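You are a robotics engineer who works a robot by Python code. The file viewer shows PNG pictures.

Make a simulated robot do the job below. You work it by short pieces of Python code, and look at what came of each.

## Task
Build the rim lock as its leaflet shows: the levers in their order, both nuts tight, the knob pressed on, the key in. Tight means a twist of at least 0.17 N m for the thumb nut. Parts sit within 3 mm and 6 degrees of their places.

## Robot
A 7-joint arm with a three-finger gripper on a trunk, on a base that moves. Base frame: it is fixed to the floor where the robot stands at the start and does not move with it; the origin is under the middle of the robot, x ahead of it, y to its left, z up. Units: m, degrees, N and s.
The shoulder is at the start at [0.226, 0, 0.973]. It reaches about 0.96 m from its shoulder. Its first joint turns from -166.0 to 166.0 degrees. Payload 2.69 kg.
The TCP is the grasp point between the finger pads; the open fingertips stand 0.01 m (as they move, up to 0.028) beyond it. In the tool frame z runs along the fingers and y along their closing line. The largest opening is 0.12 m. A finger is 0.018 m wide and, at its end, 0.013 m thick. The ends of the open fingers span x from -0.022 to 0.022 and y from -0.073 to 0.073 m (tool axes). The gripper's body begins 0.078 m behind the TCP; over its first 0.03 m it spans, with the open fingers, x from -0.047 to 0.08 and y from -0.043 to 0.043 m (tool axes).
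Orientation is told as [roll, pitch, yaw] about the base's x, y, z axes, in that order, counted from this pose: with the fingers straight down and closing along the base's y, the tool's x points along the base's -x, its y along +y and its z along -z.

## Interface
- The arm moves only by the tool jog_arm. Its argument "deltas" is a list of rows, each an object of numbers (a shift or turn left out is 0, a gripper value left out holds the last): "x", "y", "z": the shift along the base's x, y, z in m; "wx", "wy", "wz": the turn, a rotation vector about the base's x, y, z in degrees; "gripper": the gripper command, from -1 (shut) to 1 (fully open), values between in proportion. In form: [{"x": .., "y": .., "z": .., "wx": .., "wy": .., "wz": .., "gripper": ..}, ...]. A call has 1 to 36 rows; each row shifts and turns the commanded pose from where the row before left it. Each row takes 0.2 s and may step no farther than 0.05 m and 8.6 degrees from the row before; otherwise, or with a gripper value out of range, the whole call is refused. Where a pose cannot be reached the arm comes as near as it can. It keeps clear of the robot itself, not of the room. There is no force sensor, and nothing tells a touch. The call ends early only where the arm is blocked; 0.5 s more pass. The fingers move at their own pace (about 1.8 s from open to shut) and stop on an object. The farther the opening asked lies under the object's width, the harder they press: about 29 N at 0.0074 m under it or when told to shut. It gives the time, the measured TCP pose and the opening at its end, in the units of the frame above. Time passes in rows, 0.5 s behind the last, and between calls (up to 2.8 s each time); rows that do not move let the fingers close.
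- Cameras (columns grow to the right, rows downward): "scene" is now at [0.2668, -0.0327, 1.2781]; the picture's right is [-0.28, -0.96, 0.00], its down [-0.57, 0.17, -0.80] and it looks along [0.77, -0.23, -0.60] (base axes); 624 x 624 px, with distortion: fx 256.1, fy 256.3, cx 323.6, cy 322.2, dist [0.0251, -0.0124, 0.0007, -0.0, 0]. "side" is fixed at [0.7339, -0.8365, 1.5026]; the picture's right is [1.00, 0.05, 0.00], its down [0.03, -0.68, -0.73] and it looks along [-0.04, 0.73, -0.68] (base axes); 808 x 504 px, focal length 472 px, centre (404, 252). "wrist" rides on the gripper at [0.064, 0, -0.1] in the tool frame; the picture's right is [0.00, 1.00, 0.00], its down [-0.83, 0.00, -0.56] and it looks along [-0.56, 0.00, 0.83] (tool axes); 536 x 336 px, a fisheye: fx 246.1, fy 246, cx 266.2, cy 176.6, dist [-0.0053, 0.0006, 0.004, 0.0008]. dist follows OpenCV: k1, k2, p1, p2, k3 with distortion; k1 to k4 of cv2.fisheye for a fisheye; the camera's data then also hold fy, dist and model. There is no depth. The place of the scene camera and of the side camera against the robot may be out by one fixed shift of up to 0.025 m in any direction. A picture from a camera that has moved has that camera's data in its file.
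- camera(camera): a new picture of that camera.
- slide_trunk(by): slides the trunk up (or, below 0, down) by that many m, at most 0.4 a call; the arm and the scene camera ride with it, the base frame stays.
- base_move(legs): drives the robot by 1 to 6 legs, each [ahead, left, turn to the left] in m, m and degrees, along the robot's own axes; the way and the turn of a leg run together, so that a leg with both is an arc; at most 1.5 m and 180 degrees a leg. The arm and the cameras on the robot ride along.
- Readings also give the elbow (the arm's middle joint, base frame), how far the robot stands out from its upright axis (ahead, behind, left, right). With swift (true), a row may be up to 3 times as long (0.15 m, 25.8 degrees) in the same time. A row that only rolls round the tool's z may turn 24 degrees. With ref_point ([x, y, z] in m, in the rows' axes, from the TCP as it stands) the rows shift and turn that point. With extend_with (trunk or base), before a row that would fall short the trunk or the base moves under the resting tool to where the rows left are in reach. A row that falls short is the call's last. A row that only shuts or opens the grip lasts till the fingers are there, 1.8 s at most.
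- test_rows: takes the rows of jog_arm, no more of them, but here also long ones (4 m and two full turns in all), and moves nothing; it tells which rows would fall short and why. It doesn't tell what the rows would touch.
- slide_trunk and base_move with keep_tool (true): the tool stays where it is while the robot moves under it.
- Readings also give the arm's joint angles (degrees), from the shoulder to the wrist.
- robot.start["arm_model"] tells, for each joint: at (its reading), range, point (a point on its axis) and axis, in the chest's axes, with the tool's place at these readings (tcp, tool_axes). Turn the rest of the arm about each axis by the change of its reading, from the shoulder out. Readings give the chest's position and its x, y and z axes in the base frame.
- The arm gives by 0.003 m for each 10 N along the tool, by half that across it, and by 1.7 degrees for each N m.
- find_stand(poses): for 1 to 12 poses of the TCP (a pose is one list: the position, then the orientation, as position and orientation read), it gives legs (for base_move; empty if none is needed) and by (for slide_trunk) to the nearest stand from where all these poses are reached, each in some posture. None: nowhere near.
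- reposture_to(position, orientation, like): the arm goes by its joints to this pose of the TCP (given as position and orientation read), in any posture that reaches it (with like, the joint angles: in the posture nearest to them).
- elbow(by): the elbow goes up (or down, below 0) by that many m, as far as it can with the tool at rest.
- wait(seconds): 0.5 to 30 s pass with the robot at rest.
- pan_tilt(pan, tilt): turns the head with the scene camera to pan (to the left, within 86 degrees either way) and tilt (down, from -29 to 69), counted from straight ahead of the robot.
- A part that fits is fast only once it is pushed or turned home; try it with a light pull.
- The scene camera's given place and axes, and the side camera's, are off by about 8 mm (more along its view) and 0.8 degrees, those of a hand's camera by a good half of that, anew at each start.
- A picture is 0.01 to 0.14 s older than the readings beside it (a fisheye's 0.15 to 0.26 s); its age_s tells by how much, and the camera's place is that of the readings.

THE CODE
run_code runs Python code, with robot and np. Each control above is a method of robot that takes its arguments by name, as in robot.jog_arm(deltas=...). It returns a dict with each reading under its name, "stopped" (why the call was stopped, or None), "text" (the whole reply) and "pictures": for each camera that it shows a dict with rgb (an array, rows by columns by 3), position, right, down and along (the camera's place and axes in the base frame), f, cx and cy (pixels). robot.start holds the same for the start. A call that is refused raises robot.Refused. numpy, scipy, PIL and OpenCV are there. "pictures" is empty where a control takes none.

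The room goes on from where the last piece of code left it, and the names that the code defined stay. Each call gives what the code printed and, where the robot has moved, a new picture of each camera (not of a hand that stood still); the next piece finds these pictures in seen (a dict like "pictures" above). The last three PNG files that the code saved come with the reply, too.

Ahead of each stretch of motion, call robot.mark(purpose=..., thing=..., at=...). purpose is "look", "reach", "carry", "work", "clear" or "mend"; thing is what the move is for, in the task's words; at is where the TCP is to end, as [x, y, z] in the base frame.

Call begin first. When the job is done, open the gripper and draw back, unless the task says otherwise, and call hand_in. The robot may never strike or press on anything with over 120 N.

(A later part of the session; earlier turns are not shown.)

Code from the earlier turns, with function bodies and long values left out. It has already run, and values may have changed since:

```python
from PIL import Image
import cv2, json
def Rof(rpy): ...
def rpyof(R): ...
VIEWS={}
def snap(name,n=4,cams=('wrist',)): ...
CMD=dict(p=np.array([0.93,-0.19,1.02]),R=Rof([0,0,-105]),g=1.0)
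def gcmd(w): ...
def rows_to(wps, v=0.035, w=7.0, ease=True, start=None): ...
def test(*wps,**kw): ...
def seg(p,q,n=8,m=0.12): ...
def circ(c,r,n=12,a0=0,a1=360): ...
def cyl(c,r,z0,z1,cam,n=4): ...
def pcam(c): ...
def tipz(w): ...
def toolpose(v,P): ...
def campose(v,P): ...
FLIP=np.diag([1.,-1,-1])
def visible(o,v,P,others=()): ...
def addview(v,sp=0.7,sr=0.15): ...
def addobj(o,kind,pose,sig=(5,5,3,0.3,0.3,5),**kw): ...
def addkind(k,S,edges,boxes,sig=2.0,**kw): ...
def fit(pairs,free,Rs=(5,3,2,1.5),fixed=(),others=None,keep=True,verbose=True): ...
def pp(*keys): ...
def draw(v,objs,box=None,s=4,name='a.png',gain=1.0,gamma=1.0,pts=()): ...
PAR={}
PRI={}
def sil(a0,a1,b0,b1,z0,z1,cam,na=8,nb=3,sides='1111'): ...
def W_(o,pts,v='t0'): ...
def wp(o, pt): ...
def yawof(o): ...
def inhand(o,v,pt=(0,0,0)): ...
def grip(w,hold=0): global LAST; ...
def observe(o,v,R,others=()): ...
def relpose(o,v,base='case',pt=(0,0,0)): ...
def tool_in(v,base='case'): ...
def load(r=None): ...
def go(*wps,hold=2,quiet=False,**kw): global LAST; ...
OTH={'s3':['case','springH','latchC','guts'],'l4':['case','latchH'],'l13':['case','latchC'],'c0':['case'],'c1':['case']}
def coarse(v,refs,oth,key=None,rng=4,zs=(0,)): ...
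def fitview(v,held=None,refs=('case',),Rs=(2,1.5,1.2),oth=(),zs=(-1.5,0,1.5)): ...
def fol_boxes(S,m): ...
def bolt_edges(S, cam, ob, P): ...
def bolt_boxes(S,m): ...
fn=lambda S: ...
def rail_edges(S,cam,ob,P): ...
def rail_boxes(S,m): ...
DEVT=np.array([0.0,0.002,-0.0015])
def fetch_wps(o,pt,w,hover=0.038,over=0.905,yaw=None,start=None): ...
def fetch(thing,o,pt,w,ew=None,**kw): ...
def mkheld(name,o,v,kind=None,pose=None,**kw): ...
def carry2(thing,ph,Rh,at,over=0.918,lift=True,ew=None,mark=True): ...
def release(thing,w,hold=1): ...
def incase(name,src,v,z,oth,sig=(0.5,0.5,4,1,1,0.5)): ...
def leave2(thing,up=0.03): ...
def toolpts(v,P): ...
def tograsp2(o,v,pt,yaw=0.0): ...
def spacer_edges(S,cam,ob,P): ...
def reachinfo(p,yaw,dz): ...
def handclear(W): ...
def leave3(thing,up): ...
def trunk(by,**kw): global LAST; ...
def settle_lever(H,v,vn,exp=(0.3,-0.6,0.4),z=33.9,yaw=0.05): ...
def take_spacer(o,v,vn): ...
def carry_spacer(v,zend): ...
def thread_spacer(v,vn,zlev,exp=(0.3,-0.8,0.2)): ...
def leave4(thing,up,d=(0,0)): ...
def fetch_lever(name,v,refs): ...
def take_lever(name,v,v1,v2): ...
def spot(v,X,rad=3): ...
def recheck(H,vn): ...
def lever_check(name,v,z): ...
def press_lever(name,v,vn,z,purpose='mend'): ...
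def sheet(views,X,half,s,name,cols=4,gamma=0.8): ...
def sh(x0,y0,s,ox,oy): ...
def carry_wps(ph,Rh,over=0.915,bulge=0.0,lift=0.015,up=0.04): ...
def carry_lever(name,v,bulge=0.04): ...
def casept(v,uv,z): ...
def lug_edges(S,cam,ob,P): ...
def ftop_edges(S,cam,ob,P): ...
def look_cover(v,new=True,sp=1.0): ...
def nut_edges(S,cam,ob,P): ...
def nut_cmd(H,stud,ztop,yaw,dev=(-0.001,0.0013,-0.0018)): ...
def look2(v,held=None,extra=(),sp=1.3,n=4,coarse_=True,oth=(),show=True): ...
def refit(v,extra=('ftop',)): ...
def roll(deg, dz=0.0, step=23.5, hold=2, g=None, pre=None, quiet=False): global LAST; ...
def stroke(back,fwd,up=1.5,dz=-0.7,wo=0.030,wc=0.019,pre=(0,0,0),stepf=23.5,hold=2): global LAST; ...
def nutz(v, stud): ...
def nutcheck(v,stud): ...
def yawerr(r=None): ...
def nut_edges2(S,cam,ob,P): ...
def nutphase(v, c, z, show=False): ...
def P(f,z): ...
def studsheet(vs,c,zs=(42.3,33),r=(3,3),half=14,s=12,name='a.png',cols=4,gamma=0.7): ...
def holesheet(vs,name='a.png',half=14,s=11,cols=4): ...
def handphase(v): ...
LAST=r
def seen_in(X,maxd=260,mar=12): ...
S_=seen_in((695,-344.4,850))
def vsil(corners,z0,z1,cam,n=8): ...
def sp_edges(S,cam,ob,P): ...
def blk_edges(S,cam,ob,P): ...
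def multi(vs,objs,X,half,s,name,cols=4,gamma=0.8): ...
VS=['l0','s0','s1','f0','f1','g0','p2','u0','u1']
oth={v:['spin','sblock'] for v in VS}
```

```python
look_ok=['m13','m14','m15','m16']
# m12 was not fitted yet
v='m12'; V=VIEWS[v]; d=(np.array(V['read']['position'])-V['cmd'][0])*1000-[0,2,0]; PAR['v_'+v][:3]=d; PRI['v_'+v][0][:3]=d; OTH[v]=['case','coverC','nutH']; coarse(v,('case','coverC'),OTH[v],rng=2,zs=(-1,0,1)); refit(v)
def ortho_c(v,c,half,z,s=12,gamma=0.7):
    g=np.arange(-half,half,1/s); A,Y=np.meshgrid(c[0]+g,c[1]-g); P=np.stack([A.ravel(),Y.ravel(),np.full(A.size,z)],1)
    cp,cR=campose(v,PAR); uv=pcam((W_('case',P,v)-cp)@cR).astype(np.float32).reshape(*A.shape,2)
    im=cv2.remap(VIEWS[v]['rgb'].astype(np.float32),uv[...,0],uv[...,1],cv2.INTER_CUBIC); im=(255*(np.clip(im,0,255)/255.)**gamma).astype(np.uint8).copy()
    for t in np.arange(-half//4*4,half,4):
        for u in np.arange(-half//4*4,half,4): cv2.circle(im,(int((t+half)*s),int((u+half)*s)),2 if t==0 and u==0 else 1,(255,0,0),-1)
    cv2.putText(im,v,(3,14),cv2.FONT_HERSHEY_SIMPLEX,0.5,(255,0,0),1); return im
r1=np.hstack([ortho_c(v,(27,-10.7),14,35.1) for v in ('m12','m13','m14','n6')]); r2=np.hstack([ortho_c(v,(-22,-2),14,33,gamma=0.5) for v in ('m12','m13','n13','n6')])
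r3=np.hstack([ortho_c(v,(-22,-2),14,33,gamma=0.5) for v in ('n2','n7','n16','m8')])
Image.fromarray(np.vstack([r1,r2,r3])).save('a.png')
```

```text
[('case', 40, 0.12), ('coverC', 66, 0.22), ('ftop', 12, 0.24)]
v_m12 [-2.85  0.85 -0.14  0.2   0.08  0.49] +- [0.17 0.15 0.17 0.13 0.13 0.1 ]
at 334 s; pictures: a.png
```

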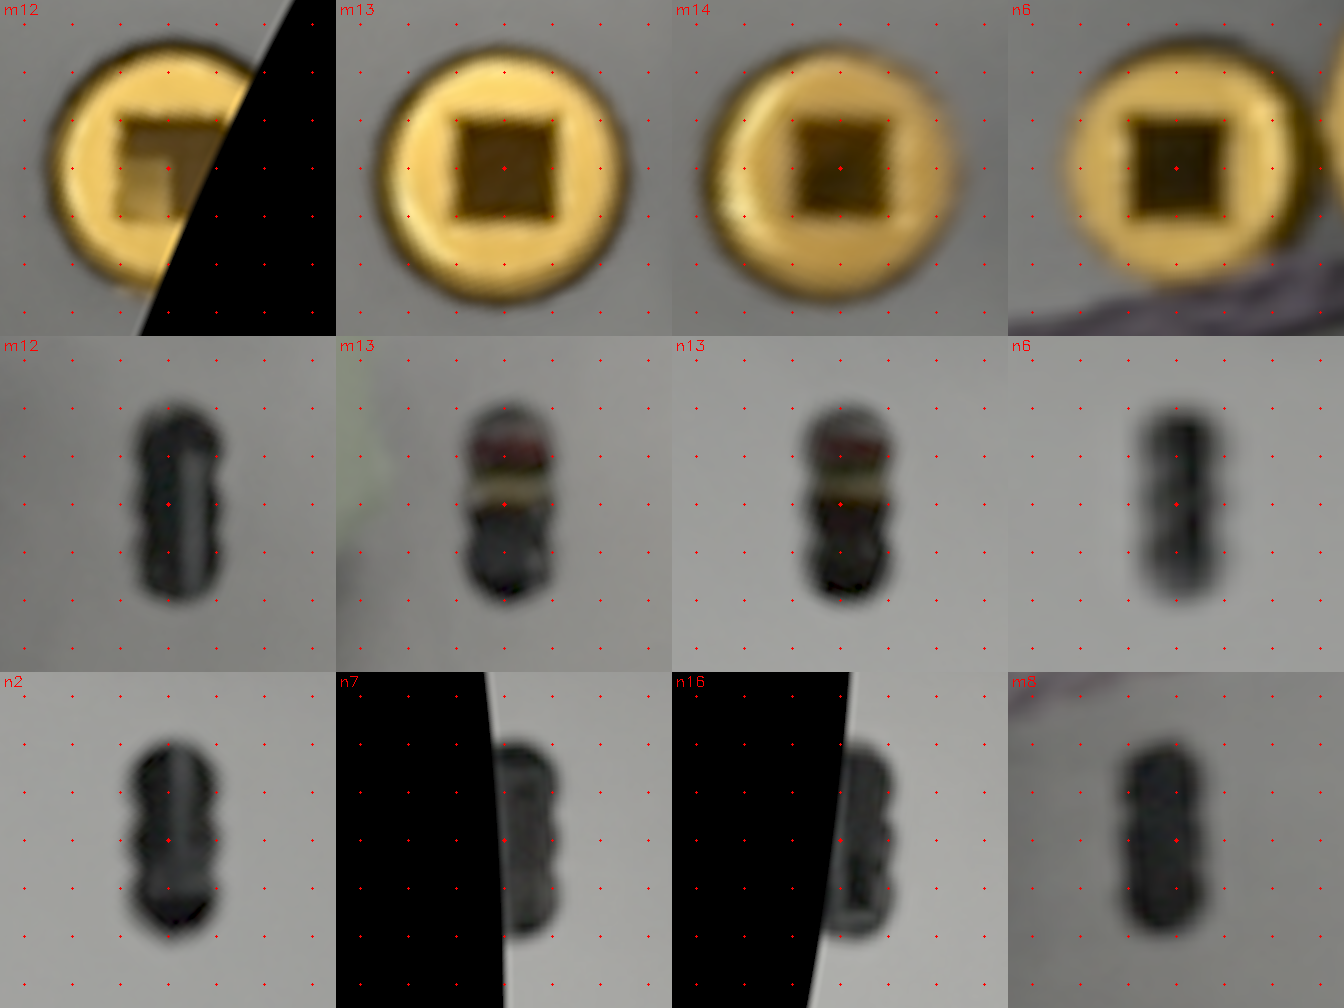

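```python
print(DEVT, tipz(0.024), tipz(0.008))
YS=-94.4
Rs_=Rof([0,0,YS]); pS=wp('spin',(0,0,0))-Rs_@np.array([0.0065,0,0])+Rs_@np.array([0,0.0,0]); pS[2]=(858.7-19+30)/1000
print(pS,Rs_[:,0])
ph=pS-DEVT+[0,0,0.014]
p0=CMD['p'].copy(); p1=p0+[0,0,0.022]; d=ph-p1; L=np.linalg.norm(d[:2])
def P(f,z): q=p1+d*f; q[2]=z; return q
W=[(P(0.03/L,0.932),118,gcmd(0.026),0.04),(P(0.5,0.94),186,None,0.047),(P(1-0.045/L,0.935),253,None,0.047),(P(1-0.008/L,0.917),261.5,None,0.04),(P(1,0.905),YS,None,0.03),(ph,None,None,0.015)]
Wall=[(p0+[0,0,0.010],None,None,0.01),(p1,None,None,0.02)]+W
rows,_=rows_to(Wall,w=8.5); print(len(rows)); test(*Wall,w=8.5); print(handclear(Wall))
```

```text
[ 0.      0.002  -0.0015] 25.7027 25.7009
[ 0.6948 -0.3507  0.8697] [0.0767 0.9971 0.    ]
24
every row is in reach
(array([0.256, 0.174]), 29)
at 334 s; pictures: scene, wrist, side
```

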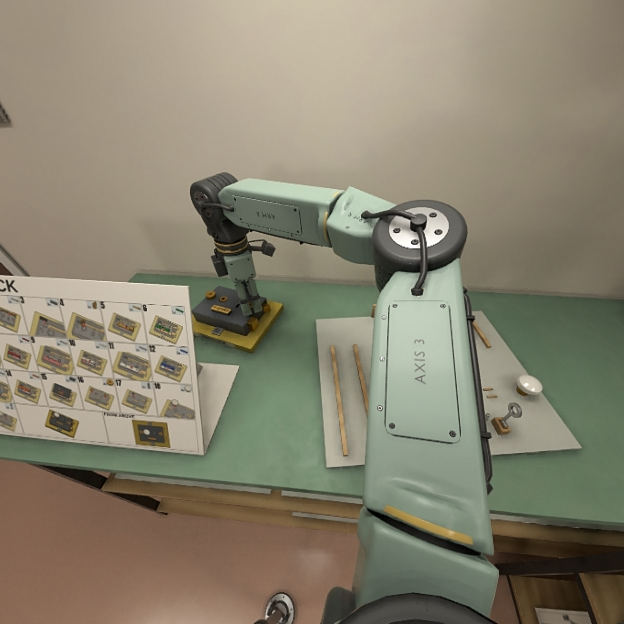

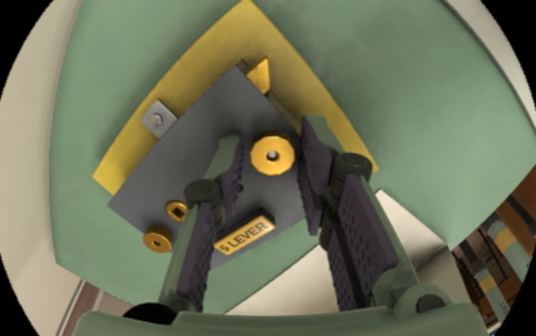

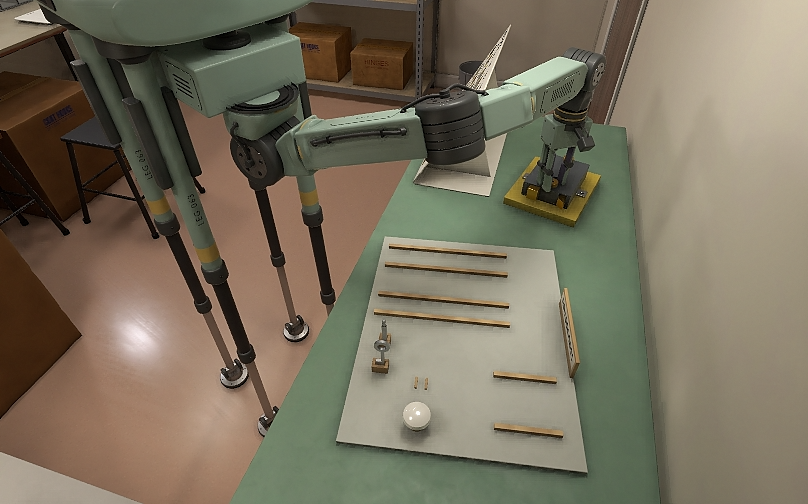

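```python
robot.mark(purpose='clear',thing='second thumb nut',at=[float(v) for v in p1])
go(*Wall[:2],ease=False,hold=0,quiet=True)
robot.mark(purpose='reach',thing='spindle',at=[float(v) for v in pS])
go(*W,w=8.5)
def lookT(v,refs,oth=(),held=None,n=4,sp=1.3):
    snap(v,n); addview(v,sp,0.25); d=(np.array(LAST['position'])-CMD['p'])*1000
    PAR['v_'+v][:3]=d; PRI['v_'+v][0][:3]=d; fitview(v,held,refs,(2,1.5,1.2),oth)
lookT('d0',('spin','sblock'))
print(inhand('spin','d0'))
draw('d0',['spin','sblock'],box=(170,40,370,240),s=5,name='a.png')
```

```text
t 339.4 rows 24 stop None err [-4.2  1.   1.2] [-0.2 -0.2  0.1] w 0.026 q [76.1, 96.1, -76.1, 128.7, -76.8, 96.8, -72.3] chest 1.023 [0.0, 0.0] leaf 0.375
spin@d0 n47 med0.26 in0.77 | sblock@d0 n19 med0.10 in1.00
v_d0 [-2.61  1.35  0.51 -0.02  0.05 -0.06] +- [0.12 0.41 0.82 0.17 0.16 0.24]
(array([  7.36,  -2.57, -27.01]), array([ 0.02,  0.33, -0.74]))
at 339 s; pictures: scene, wrist, side, a.png
```

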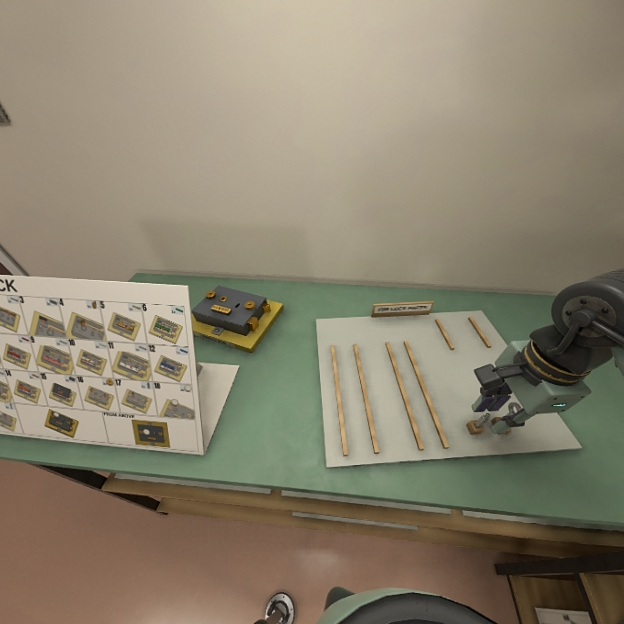

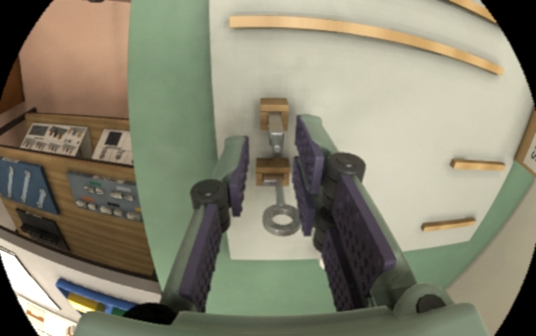

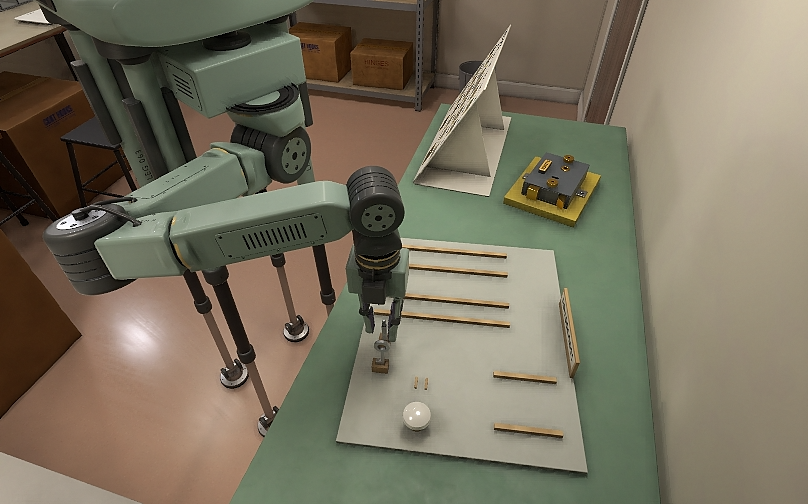

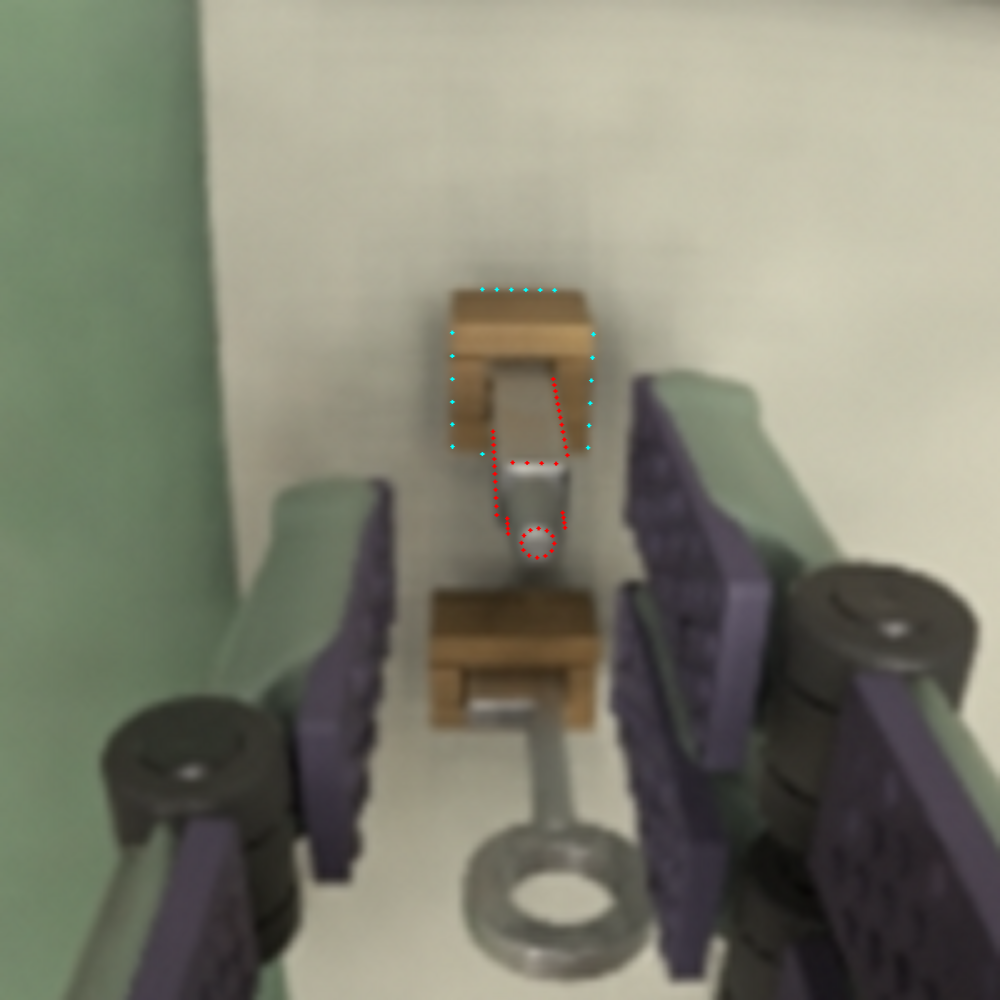

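```python
fit([(o,'d0') for o in ('spin','sblock','rail','cradle')],['v_d0'],Rs=(2,1.5,1.2),others={'d0':['spin','sblock']},keep=False); pp('v_d0'); print(inhand('spin','d0'))
K_=seen_in((697,-392.5,850)); print(K_)
sheet([s[0] for s in K_ if s[0] not in ('s0a','s0f','g1','g2','p1','p2','l3')],(697,-392.5,848),62,3,'a.png',cols=4)
```

```text
spin@d0 n47 med0.25 in0.79 | sblock@d0 n19 med0.17 in1.00 | rail@d0 n96 med0.08 in0.98
v_d0 [-2.6   1.42  0.73 -0.03  0.03  0.14] +- [0.08 0.21 0.32 0.16 0.09 0.03]
(array([  7.29,  -2.57, -27.23]), array([ 0.04,  0.32, -0.94]))
[('l0', [103.0, 135.0], 207, -94), ('l1', [43.0, 36.0], 165, -94), ('l2', [54.0, 108.0], 145, -95), ('l3', [53.0, 108.0], 145, -95), ('s0a', [144.0, 134.0], 126, -94), ('s0f', [144.0, 134.0], 126, -94), ('s0', [144.0, 133.0], 126, -94), ('s1', [129.0, 149.0], 115, -94), ('s2', [128.0, 150.0], 114, -94), ('f0', [192.0, 211.0], 177, -94), ('f1', [187.0, 224.0], 167, -93), ('g0', [88.0, 251.0], 234, -83), ('g1', [82.0, 259.0], 230, -83), ('g2', [82.0, 259.0], 230, -83), ('g3', [91.0, 243.0], 238, -83), ('p0', [176.0, 299.0], 239, -94), ('p2', [174.0, 305.0], 236, -95), ('p3', [427.0, 259.0], 228, 175), ('p4', [437.0, 274.0], 222, 176), ('q0', [458.0, 217.0], 199, 176), ('q1', [468.0, 232.0], 191, 175), ('u0', [485.0, 158.0], 178, 176), ('u1', [501.0, 171.0], 172, 176), ('n0', [290.0, 64.0], 107, -94), ('n1', [296.0, 68.0], 88, -94), ('m0', [123.0, 23.0], 123, -139), ('m1', [101.0, 26.0], 107, -139), ('m2', [99.0, 24.0], 109, -139), ('d0', [281.0, 197.0], 171, -94)]
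at 339 s; pictures: none, as the robot has not moved
```

```python
sheet(['l0','l2','s0','s1','g0','q0','u0','n0','n1','m0','m1','d0'],(697,-392.5,852),70,3,'b.png',cols=3)
```

```text
at 339 s; pictures: b.png
```

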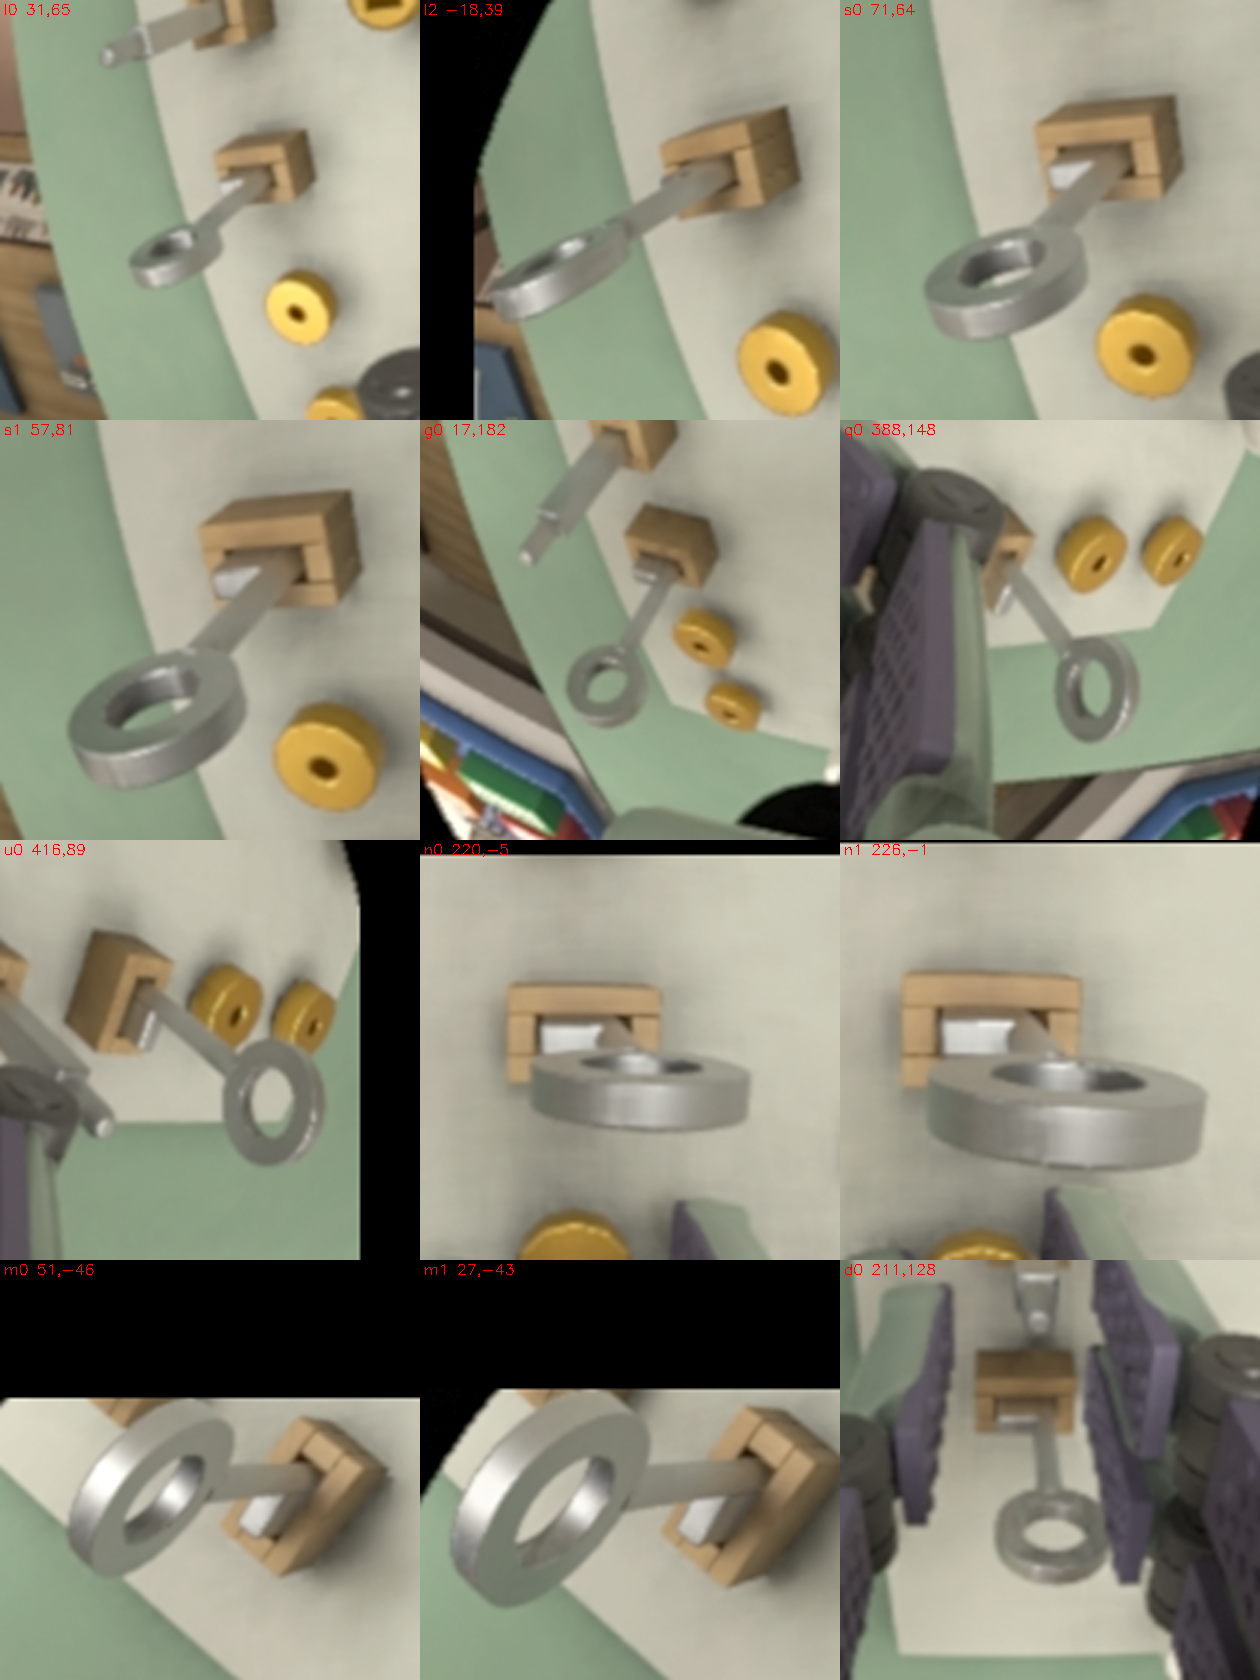

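```python
t_,_=inhand('spin','d0'); dd=t_-np.array([6.5,-0.45,-11.0])
p=CMD['p']+CMD['R']@FLIP@dd/1000
go((p,None,gcmd(0.020),0.009))
lookT('d1',('spin','sblock','rail')); print(inhand('spin','d1'),load())
draw('d1',['spin','sblock'],box=(170,40,370,240),s=5,name='a.png')
```

```text
t 340.3 rows 4 stop None err [-2.7  0.9  0.5] [-0.3 -0.2  0.1] w 0.0198 q [75.8, 95.1, -78.3, 129.2, -78.9, 95.7, -71.8] chest 1.023 [0.0, 0.0] leaf 0.375
spin@d1 n45 med0.28 in0.64 | sblock@d1 n19 med0.10 in0.95 | rail@d1 n84 med0.12 in0.96
v_d1 [-2.28  1.16  1.04 -0.03 -0.01  0.09] +- [0.08 0.17 0.29 0.16 0.13 0.03]
(array([  6.73,  -0.1 , -11.31]), array([ 0.08,  0.33, -0.89])) 2.4
at 340 s; pictures: scene, wrist, side, a.png
```

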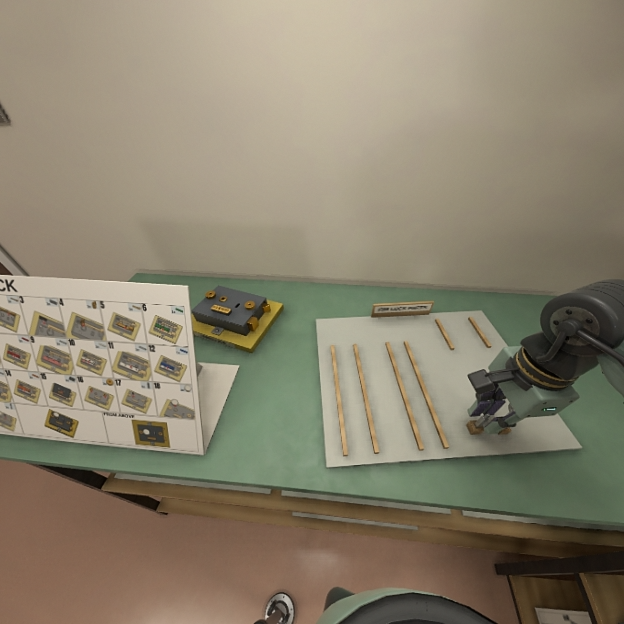

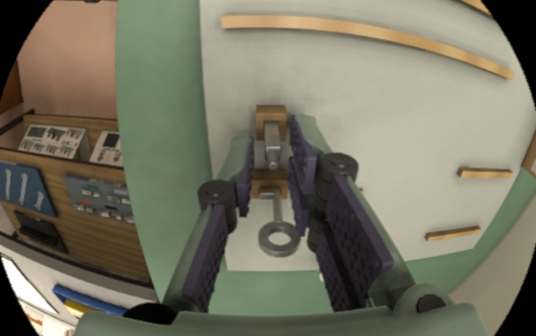

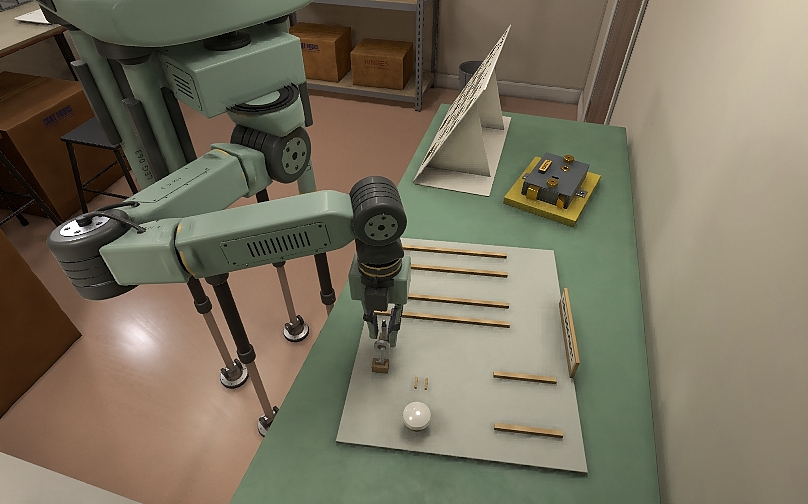

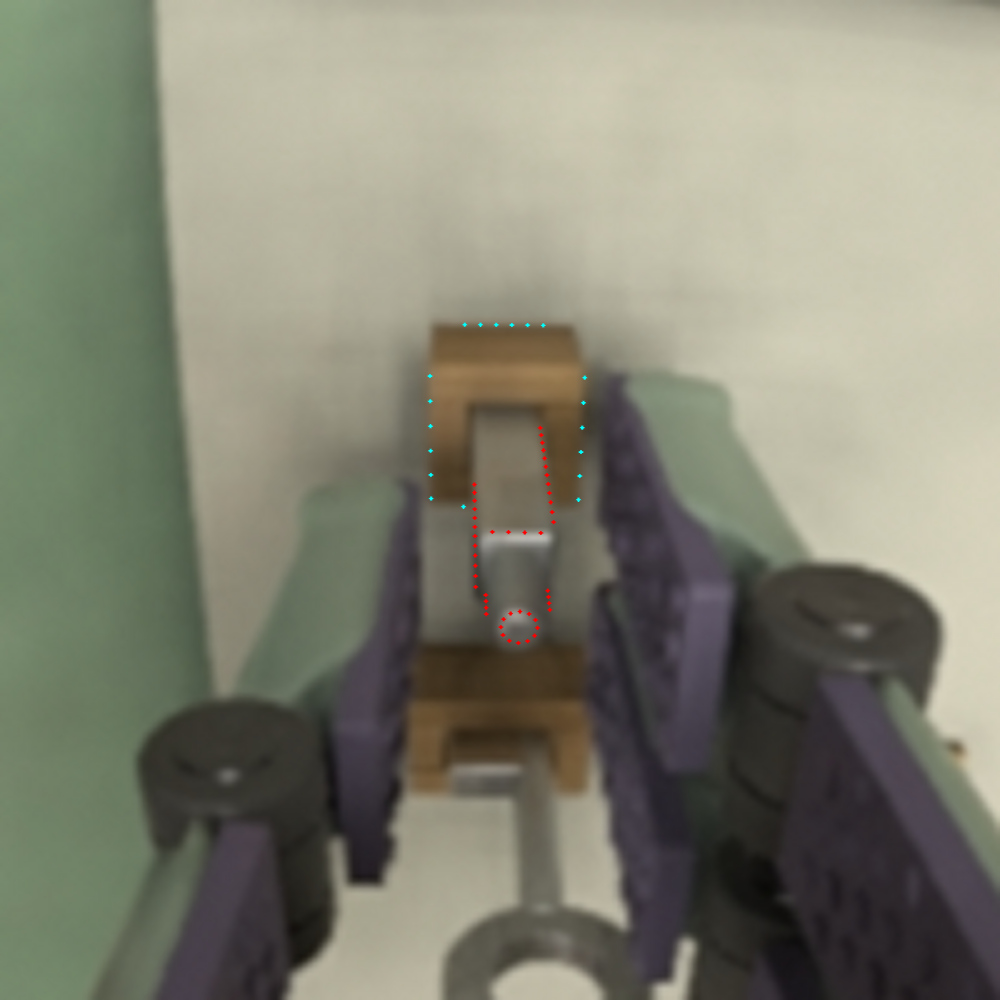

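```python
def toolpix(P):  # FLIP-frame mm -> pixels
    v='d1'; tp,tR=toolpose(v,PAR); cp,cR=campose(v,PAR); return pcam((np.array(P,float)@(tR@FLIP).T+tp-cp)@cR)
x0,y0,s=225,100,9
im=cv2.resize(VIEWS['d1']['rgb'][y0:y0+140,x0:x0+105].astype(np.uint8),None,fx=s,fy=s,interpolation=cv2.INTER_CUBIC); im=(255*(im/255.)**0.55).astype(np.uint8).copy()
for x,y,col in ((9,9.5,(255,0,0)),(-9,9.5,(255,0,0)),(22,-10.4,(0,255,0)),(4,-10.4,(0,255,0)),(-4,-10.4,(0,255,255)),(-22,-10.4,(0,255,255))):
    for u in toolpix([(x,y,z) for z in np.arange(-28,14,4)]): cv2.circle(im,(int((u[0]-x0+.5)*s),int((u[1]-y0+.5)*s)),2,col,-1)
Image.fromarray(im).save('a.png')
```

```text
at 340 s; pictures: a.png
```

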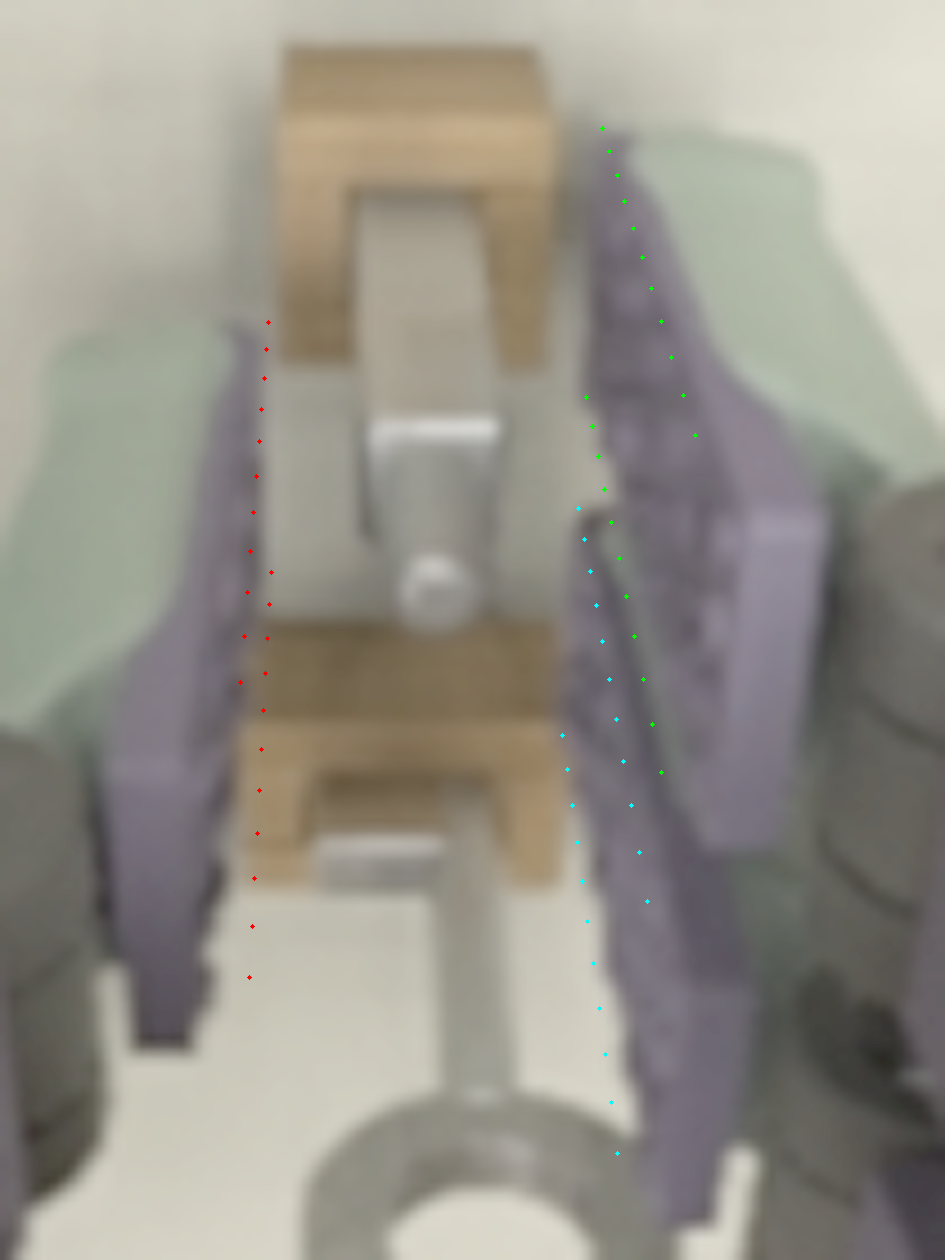

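```python
grip(0.001,hold=1)
lookT('d2',('sblock','rail')); 
mkheld('spinH','spin','d2',sig=(1,1,0.5,2,2,1.5))
print(inhand('spin','d2'),load())
draw('d2',['spinH','sblock'],box=(220,90,320,200),s=9,name='a.png',gamma=0.7)
```

```text
t 341.5 grip 0.0079 None err [-2.9  0.7  0.4]
sblock@d2 n6 med0.10 in1.00 | rail@d2 n85 med0.10 in1.00
v_d2 [-2.92  1.02  1.27  0.02  0.06  0.13] +- [1.3  0.24 0.35 0.22 0.19 0.03]
spinH@d2 n29 med0.26 in0.79
o_spinH [  6.66  -0.87 -11.43   1.7    0.16  -2.02] +- [0.31 0.1  0.48 0.41 1.28 1.19]
(array([  6.91,  -0.74, -11.54]), array([ 0.01,  0.38, -0.92])) 2.4
at 342 s; pictures: scene, wrist, side, a.png
```

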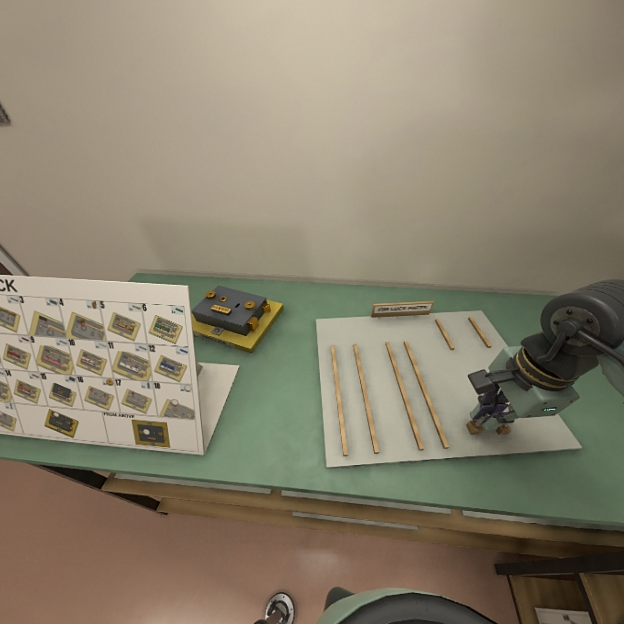

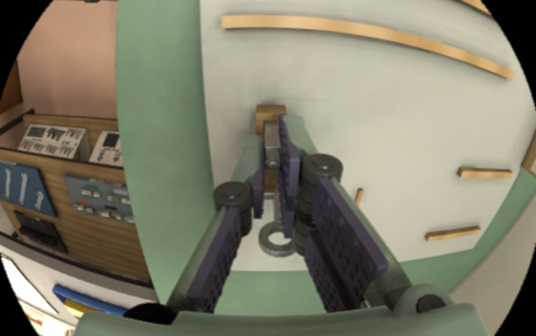

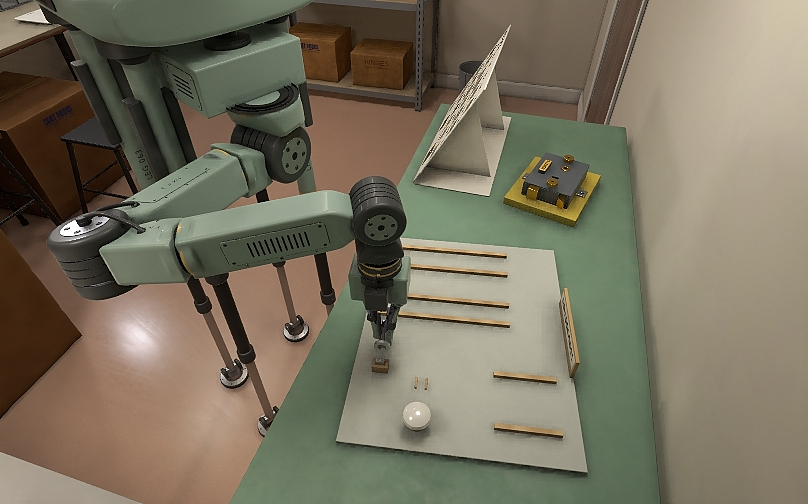

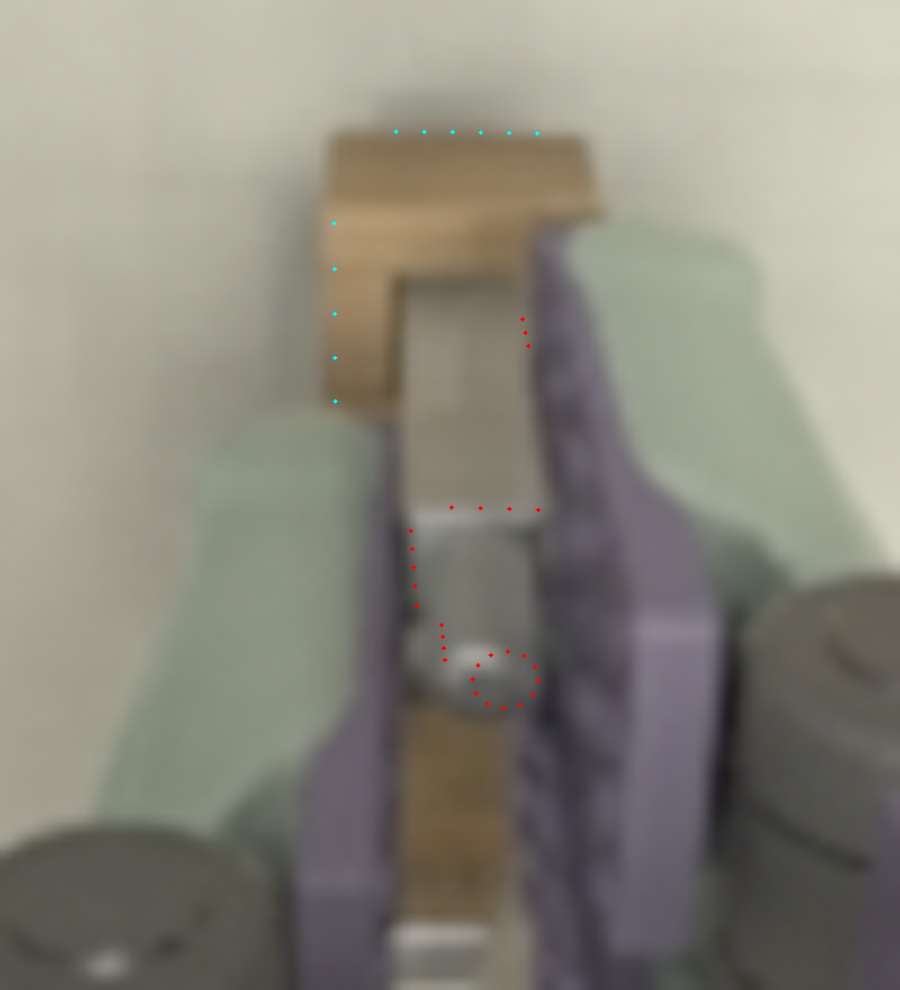

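```python
PAR['o_spinH'][:]=[6.8,-0.35,-11.4,0,0.2,0]
YC=yawof('case') if False else -119.1-0.3
Rh=Rof([0,0,YC]); bot=PAR['o_spinH'][:3]+[0,0,-51.7]
ph=wp('case',(26.97,-10.7,35.1+6.5))-Rh@FLIP@bot/1000-np.array([-0.0018,0.0005,-0.0005])
p0=CMD['p'].copy(); d=ph-p0; L=np.linalg.norm(d[:2]); print(ph)
def P(f,z): q=p0+d*f; q[2]=z; return q
W=[(p0+[0,0,0.006],None,None,0.006),(p0+[0,0,0.030],None,None,0.012),(P(0.03/L,0.925),-96,None,0.04),(P(0.5,0.95),-108,None,0.047),(P(1-0.04/L,0.951),-118,None,0.047),(P(1-0.008/L,0.945),YC,None,0.035),(ph,None,None,0.015)]
test(*W); print(handclear(W))
robot.mark(purpose='carry',thing='spindle',at=[float(v) for v in ph-[0,0,0.03]])
go(*W)
look2('d3',None,('ftop',),oth=('spinH',))
print(tool_in('d3'),load())
draw('d3',['spinH','ftop','coverC'],box=(220,80,330,200),s=8,name='a.png',gamma=0.7)
```

```text
[1.0877 0.1379 0.9284]
every row is in reach
(array([0.143, 0.168]), 20)
t 346.0 rows 22 stop None err [-4.1  2.3  0.6] [-0.2 -0.1  0.1] w 0.0079 q [-29.9, 106.2, -94.0, 57.2, -74.5, 95.5, -14.1] chest 1.0229 [-0.0001, -0.0001] leaf 0.142
[('case', 76, 0.08), ('coverC', 89, 0.2), ('ftop', 7, 0.46)]
v_d3 [-3.11  0.5   0.55 -0.1  -0.07 -0.05] +- [0.24 0.25 0.22 0.14 0.12 0.09]
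(array([ 19.58,  -9.15, 105.76]), array([-0.12,  0.1 , -0.34])) 4.7
at 346 s; pictures: scene, wrist, side, a.png
```

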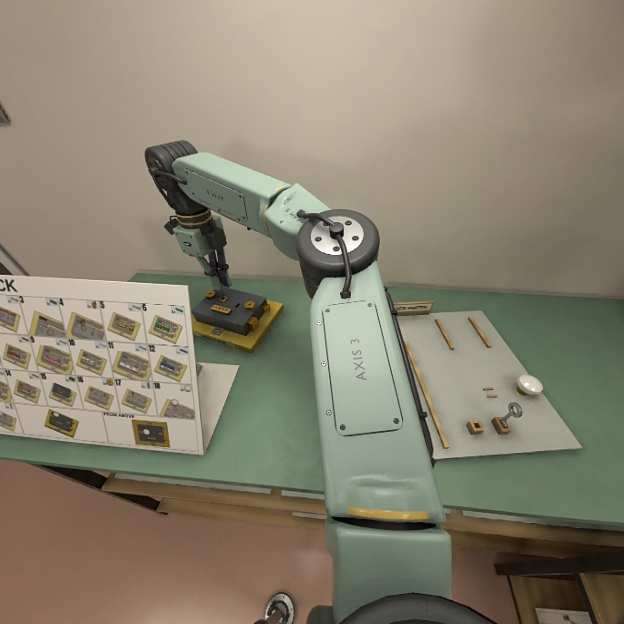

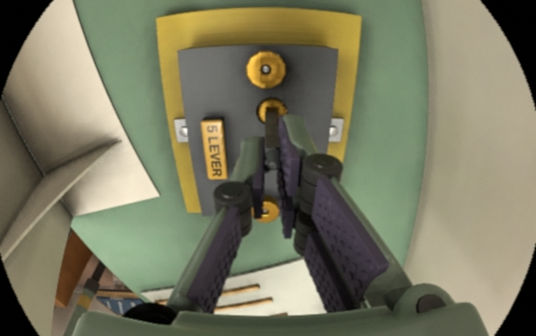

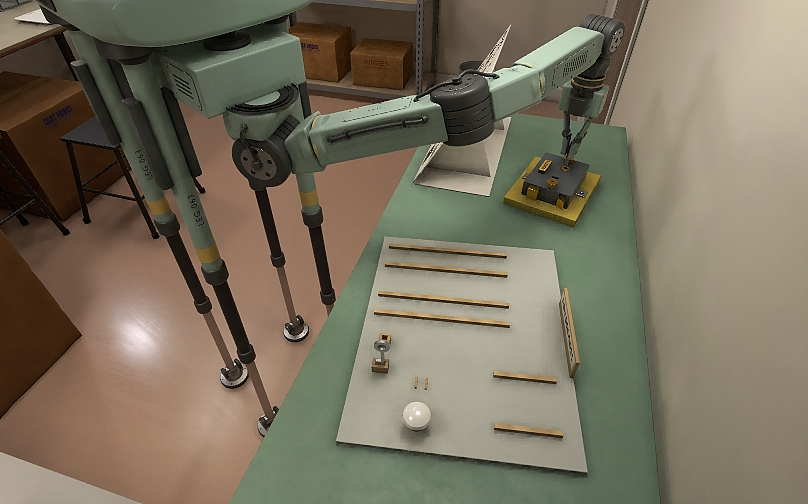

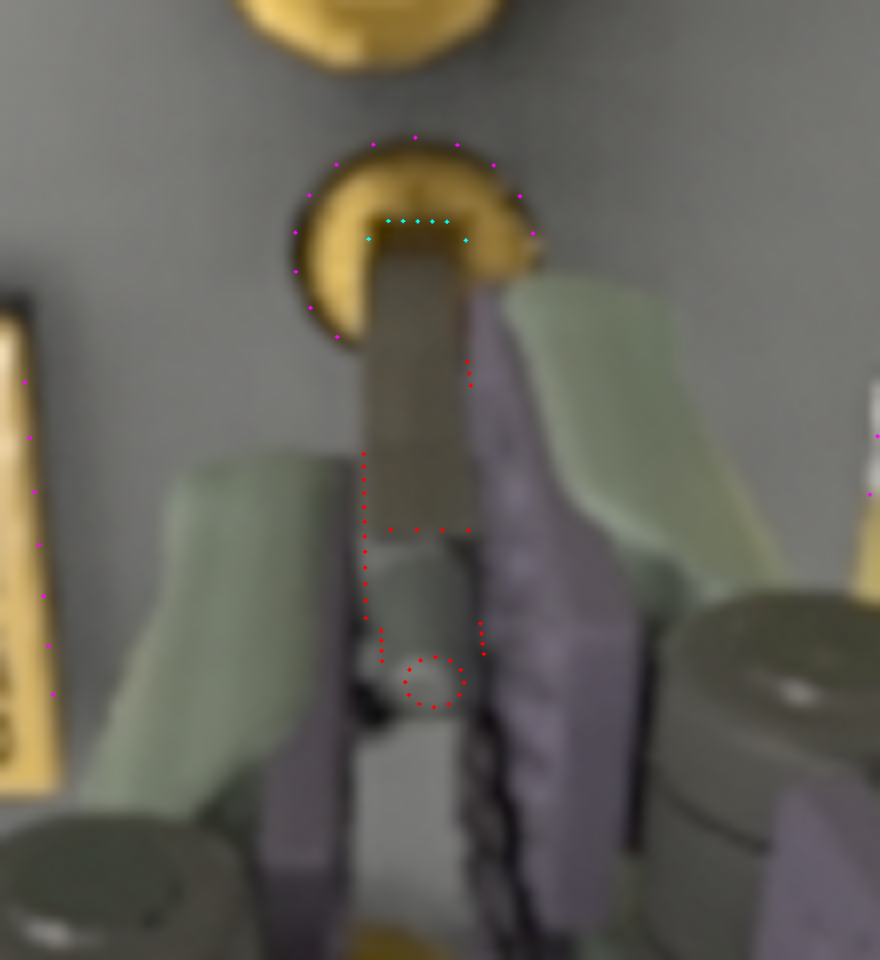

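```python
def sph_edges(S,cam,ob,P):
    q=S['q']; Ls=S['Ls']; E=[seg((q-.1,q-.1,-1.5),(q-.1,q-.1,-Ls+2.5),14,0.02),seg((q-.1,-q+.1,-1.5),(q-.1,-q+.1,-Ls+2.5),14,0.02),seg((q,-q,-0.3),(q,q,-0.3),4,0.2),circ((0,0,S['hp']),S['rt'],10)]
    if ob.get('bot',True): E.append(seg((q,-q,-Ls),(q,q,-Ls),5,0.25))
    return E
addkind('spinF',dict(q=(3.99,.02),hp=(11.3,.05),rt=(1.9,.1),Ls=(51.7,.5)),sph_edges,lambda S,m:[(-4-m,4+m,-4-m,4+m,-51.7,m)] if m>0 else [])
addobj('spinH','spinF',(6.8,-0.35,-11.4,0,0.2,0),(0.3,0.5,0.35,1,1,0.3),held=True,fm=0.0,thr=2)
uv,n,ok=visible('spinH','d3',PAR,[]); print(ok.astype(int))
x0,y0,s=252,95,16
def big(v,pts=None,x0=252,y0=95,w=44,h=78,s=14,lo=20,hi=130,name='a.png',cols=((255,0,0),(0,255,255),(255,0,255))):
    im=cv2.resize(VIEWS[v]['rgb'][y0:y0+h,x0:x0+w].astype(np.float32),None,fx=s,fy=s,interpolation=cv2.INTER_CUBIC); im=np.clip((im-lo)*255/(hi-lo),0,255).astype(np.uint8).copy(); im2=im.copy()
    for P_,col in zip(pts or [],cols):
        for u in P_: cv2.circle(im2,(int((u[0]-x0+.5)*s),int((u[1]-y0+.5)*s)),2,col,-1)
    Image.fromarray(np.hstack([im,im2])).save(name)
big('d3',[uv,visible('ftop','d3',PAR,[])[0]])
```

```text
[1 1 1 1 1 1 1 1 1 1 1 1 1 1 0 0 0 0 0 1 1 1 1 1 1 1 1 1 1 1 1 1 1 1 1 1 1 1 1 1 1 1 1 1 1 1 1]
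at 346 s; pictures: a.png
```

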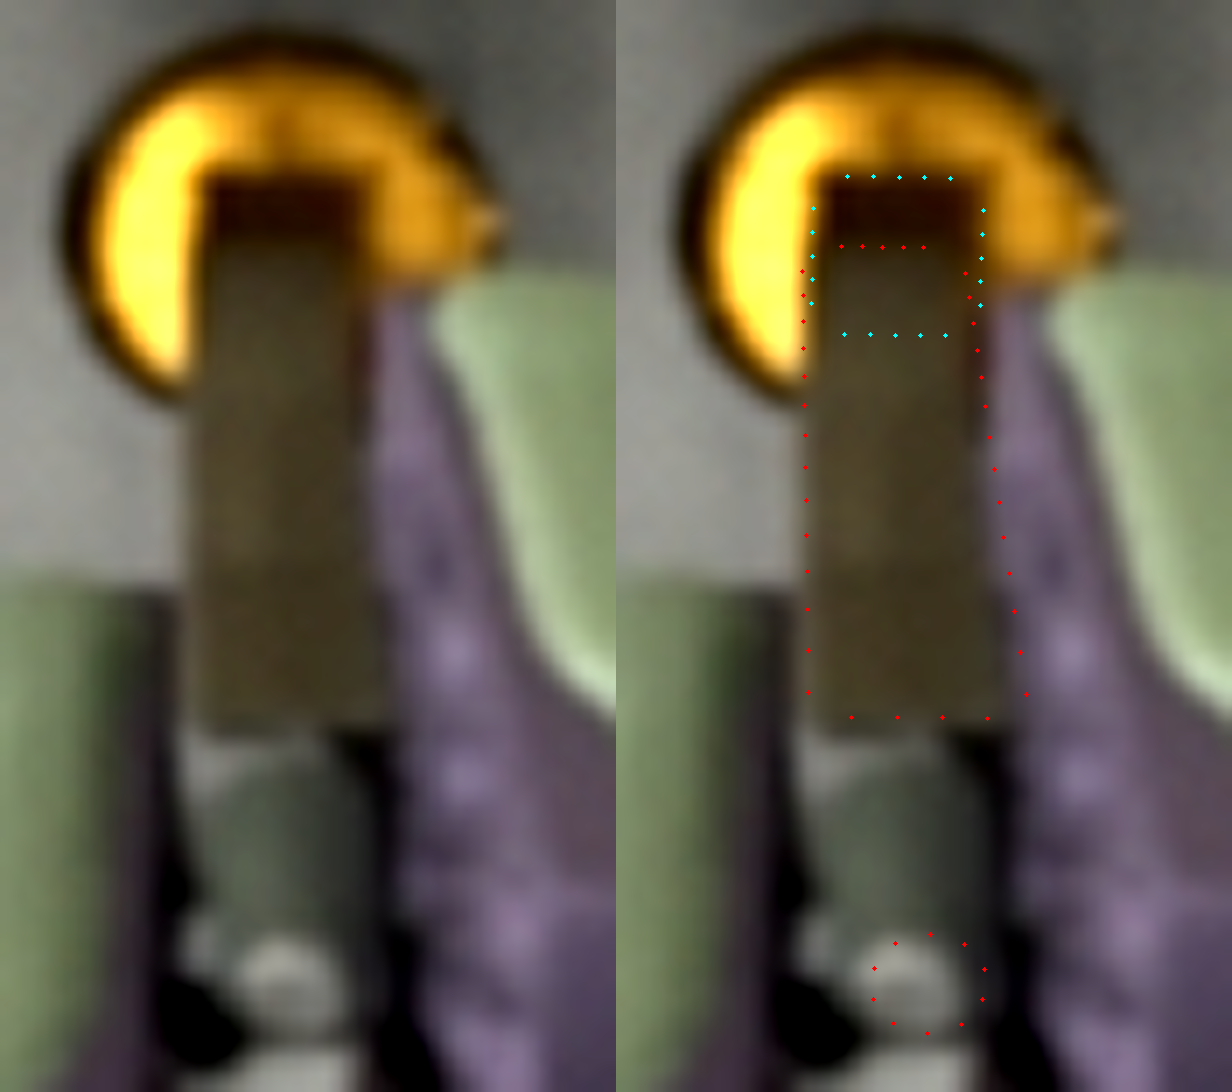

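```python
def sph_edges(S,cam,ob,P):
    q=S['q']; w=S['w']; Ls=S['Ls']; E=[seg((q-.1,w,-1.5),(q-.1,w,-Ls+2.5),14,0.02),seg((q-.1,-w,-1.5),(q-.1,-w,-Ls+2.5),14,0.02),seg((q,-q,0),(q,q,0),4,0.25),circ((0,0,S['hp']),S['rt'],10)]
    if ob.get('bot',True): E.append(seg((q,-q,-Ls),(q,q,-Ls),5,0.25))
    return E
addkind('spinF',dict(q=(3.99,.02),w=(3.6,.2),hp=(11.3,.05),rt=(1.9,.1),Ls=(51.7,.5)),sph_edges,lambda S,m:[(-4-m,4+m,-4-m,4+m,-51.7,m)] if m>0 else [])
addobj('spinH','spinF',(6.7,-0.05,-11.4,-0.7,0.2,0),(0.3,0.5,0.35,1,0.7,0.3),held=True,fm=0.0,thr=2)
fit([('spinH','d3')],['o_spinH','s_spinF'],Rs=(1.5,1.2,1.2),others={'d3':[]},keep=False); pp('o_spinH'); pp('s_spinF')
big('d3',[visible('spinH','d3',PAR,[])[0],visible('ftop','d3',PAR,[])[0]])
print(relpose('spinH','d3',pt=(0,0,-51.7)),relpose('spinH','d3'))
# where is the hole in this very picture
sv=PAR['o_ftop'].copy(); o=observe('ftop','d3',1.5,['spinH']); uv=visible('ftop','d3',PAR,['spinH'])[0][o['idx']]; print(np.c_[uv,(o['uv']-uv)].round(2))
```

```text
spinH@d3 n44 med0.17 in0.82
o_spinH [  6.69   0.14 -11.37  -0.67  -0.2   -0.  ] +- [0.18 0.08 0.3  0.2  0.34 0.3 ]
s_spinF {'q': 3.99, 'w': 3.92, 'hp': 11.3, 'rt': 1.85, 'Ls': 51.76}
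(array([26.34, -9.79, 42.68]), array([-0.79, -0.1 , -0.34])) (array([26.25, -9.07, 94.37]), array([-0.79, -0.1 , -0.34]))
[[277.74 109.54   0.46   0.02]
 [265.58 109.38  -0.22  -0.  ]
 [275.38 107.22   0.01  -0.68]
 [273.55 107.19   0.01  -0.64]
 [271.72 107.16   0.01  -0.48]
 [269.88 107.14   0.    -0.41]
 [268.05 107.12   0.01  -0.67]]
at 346 s; pictures: a.png
```

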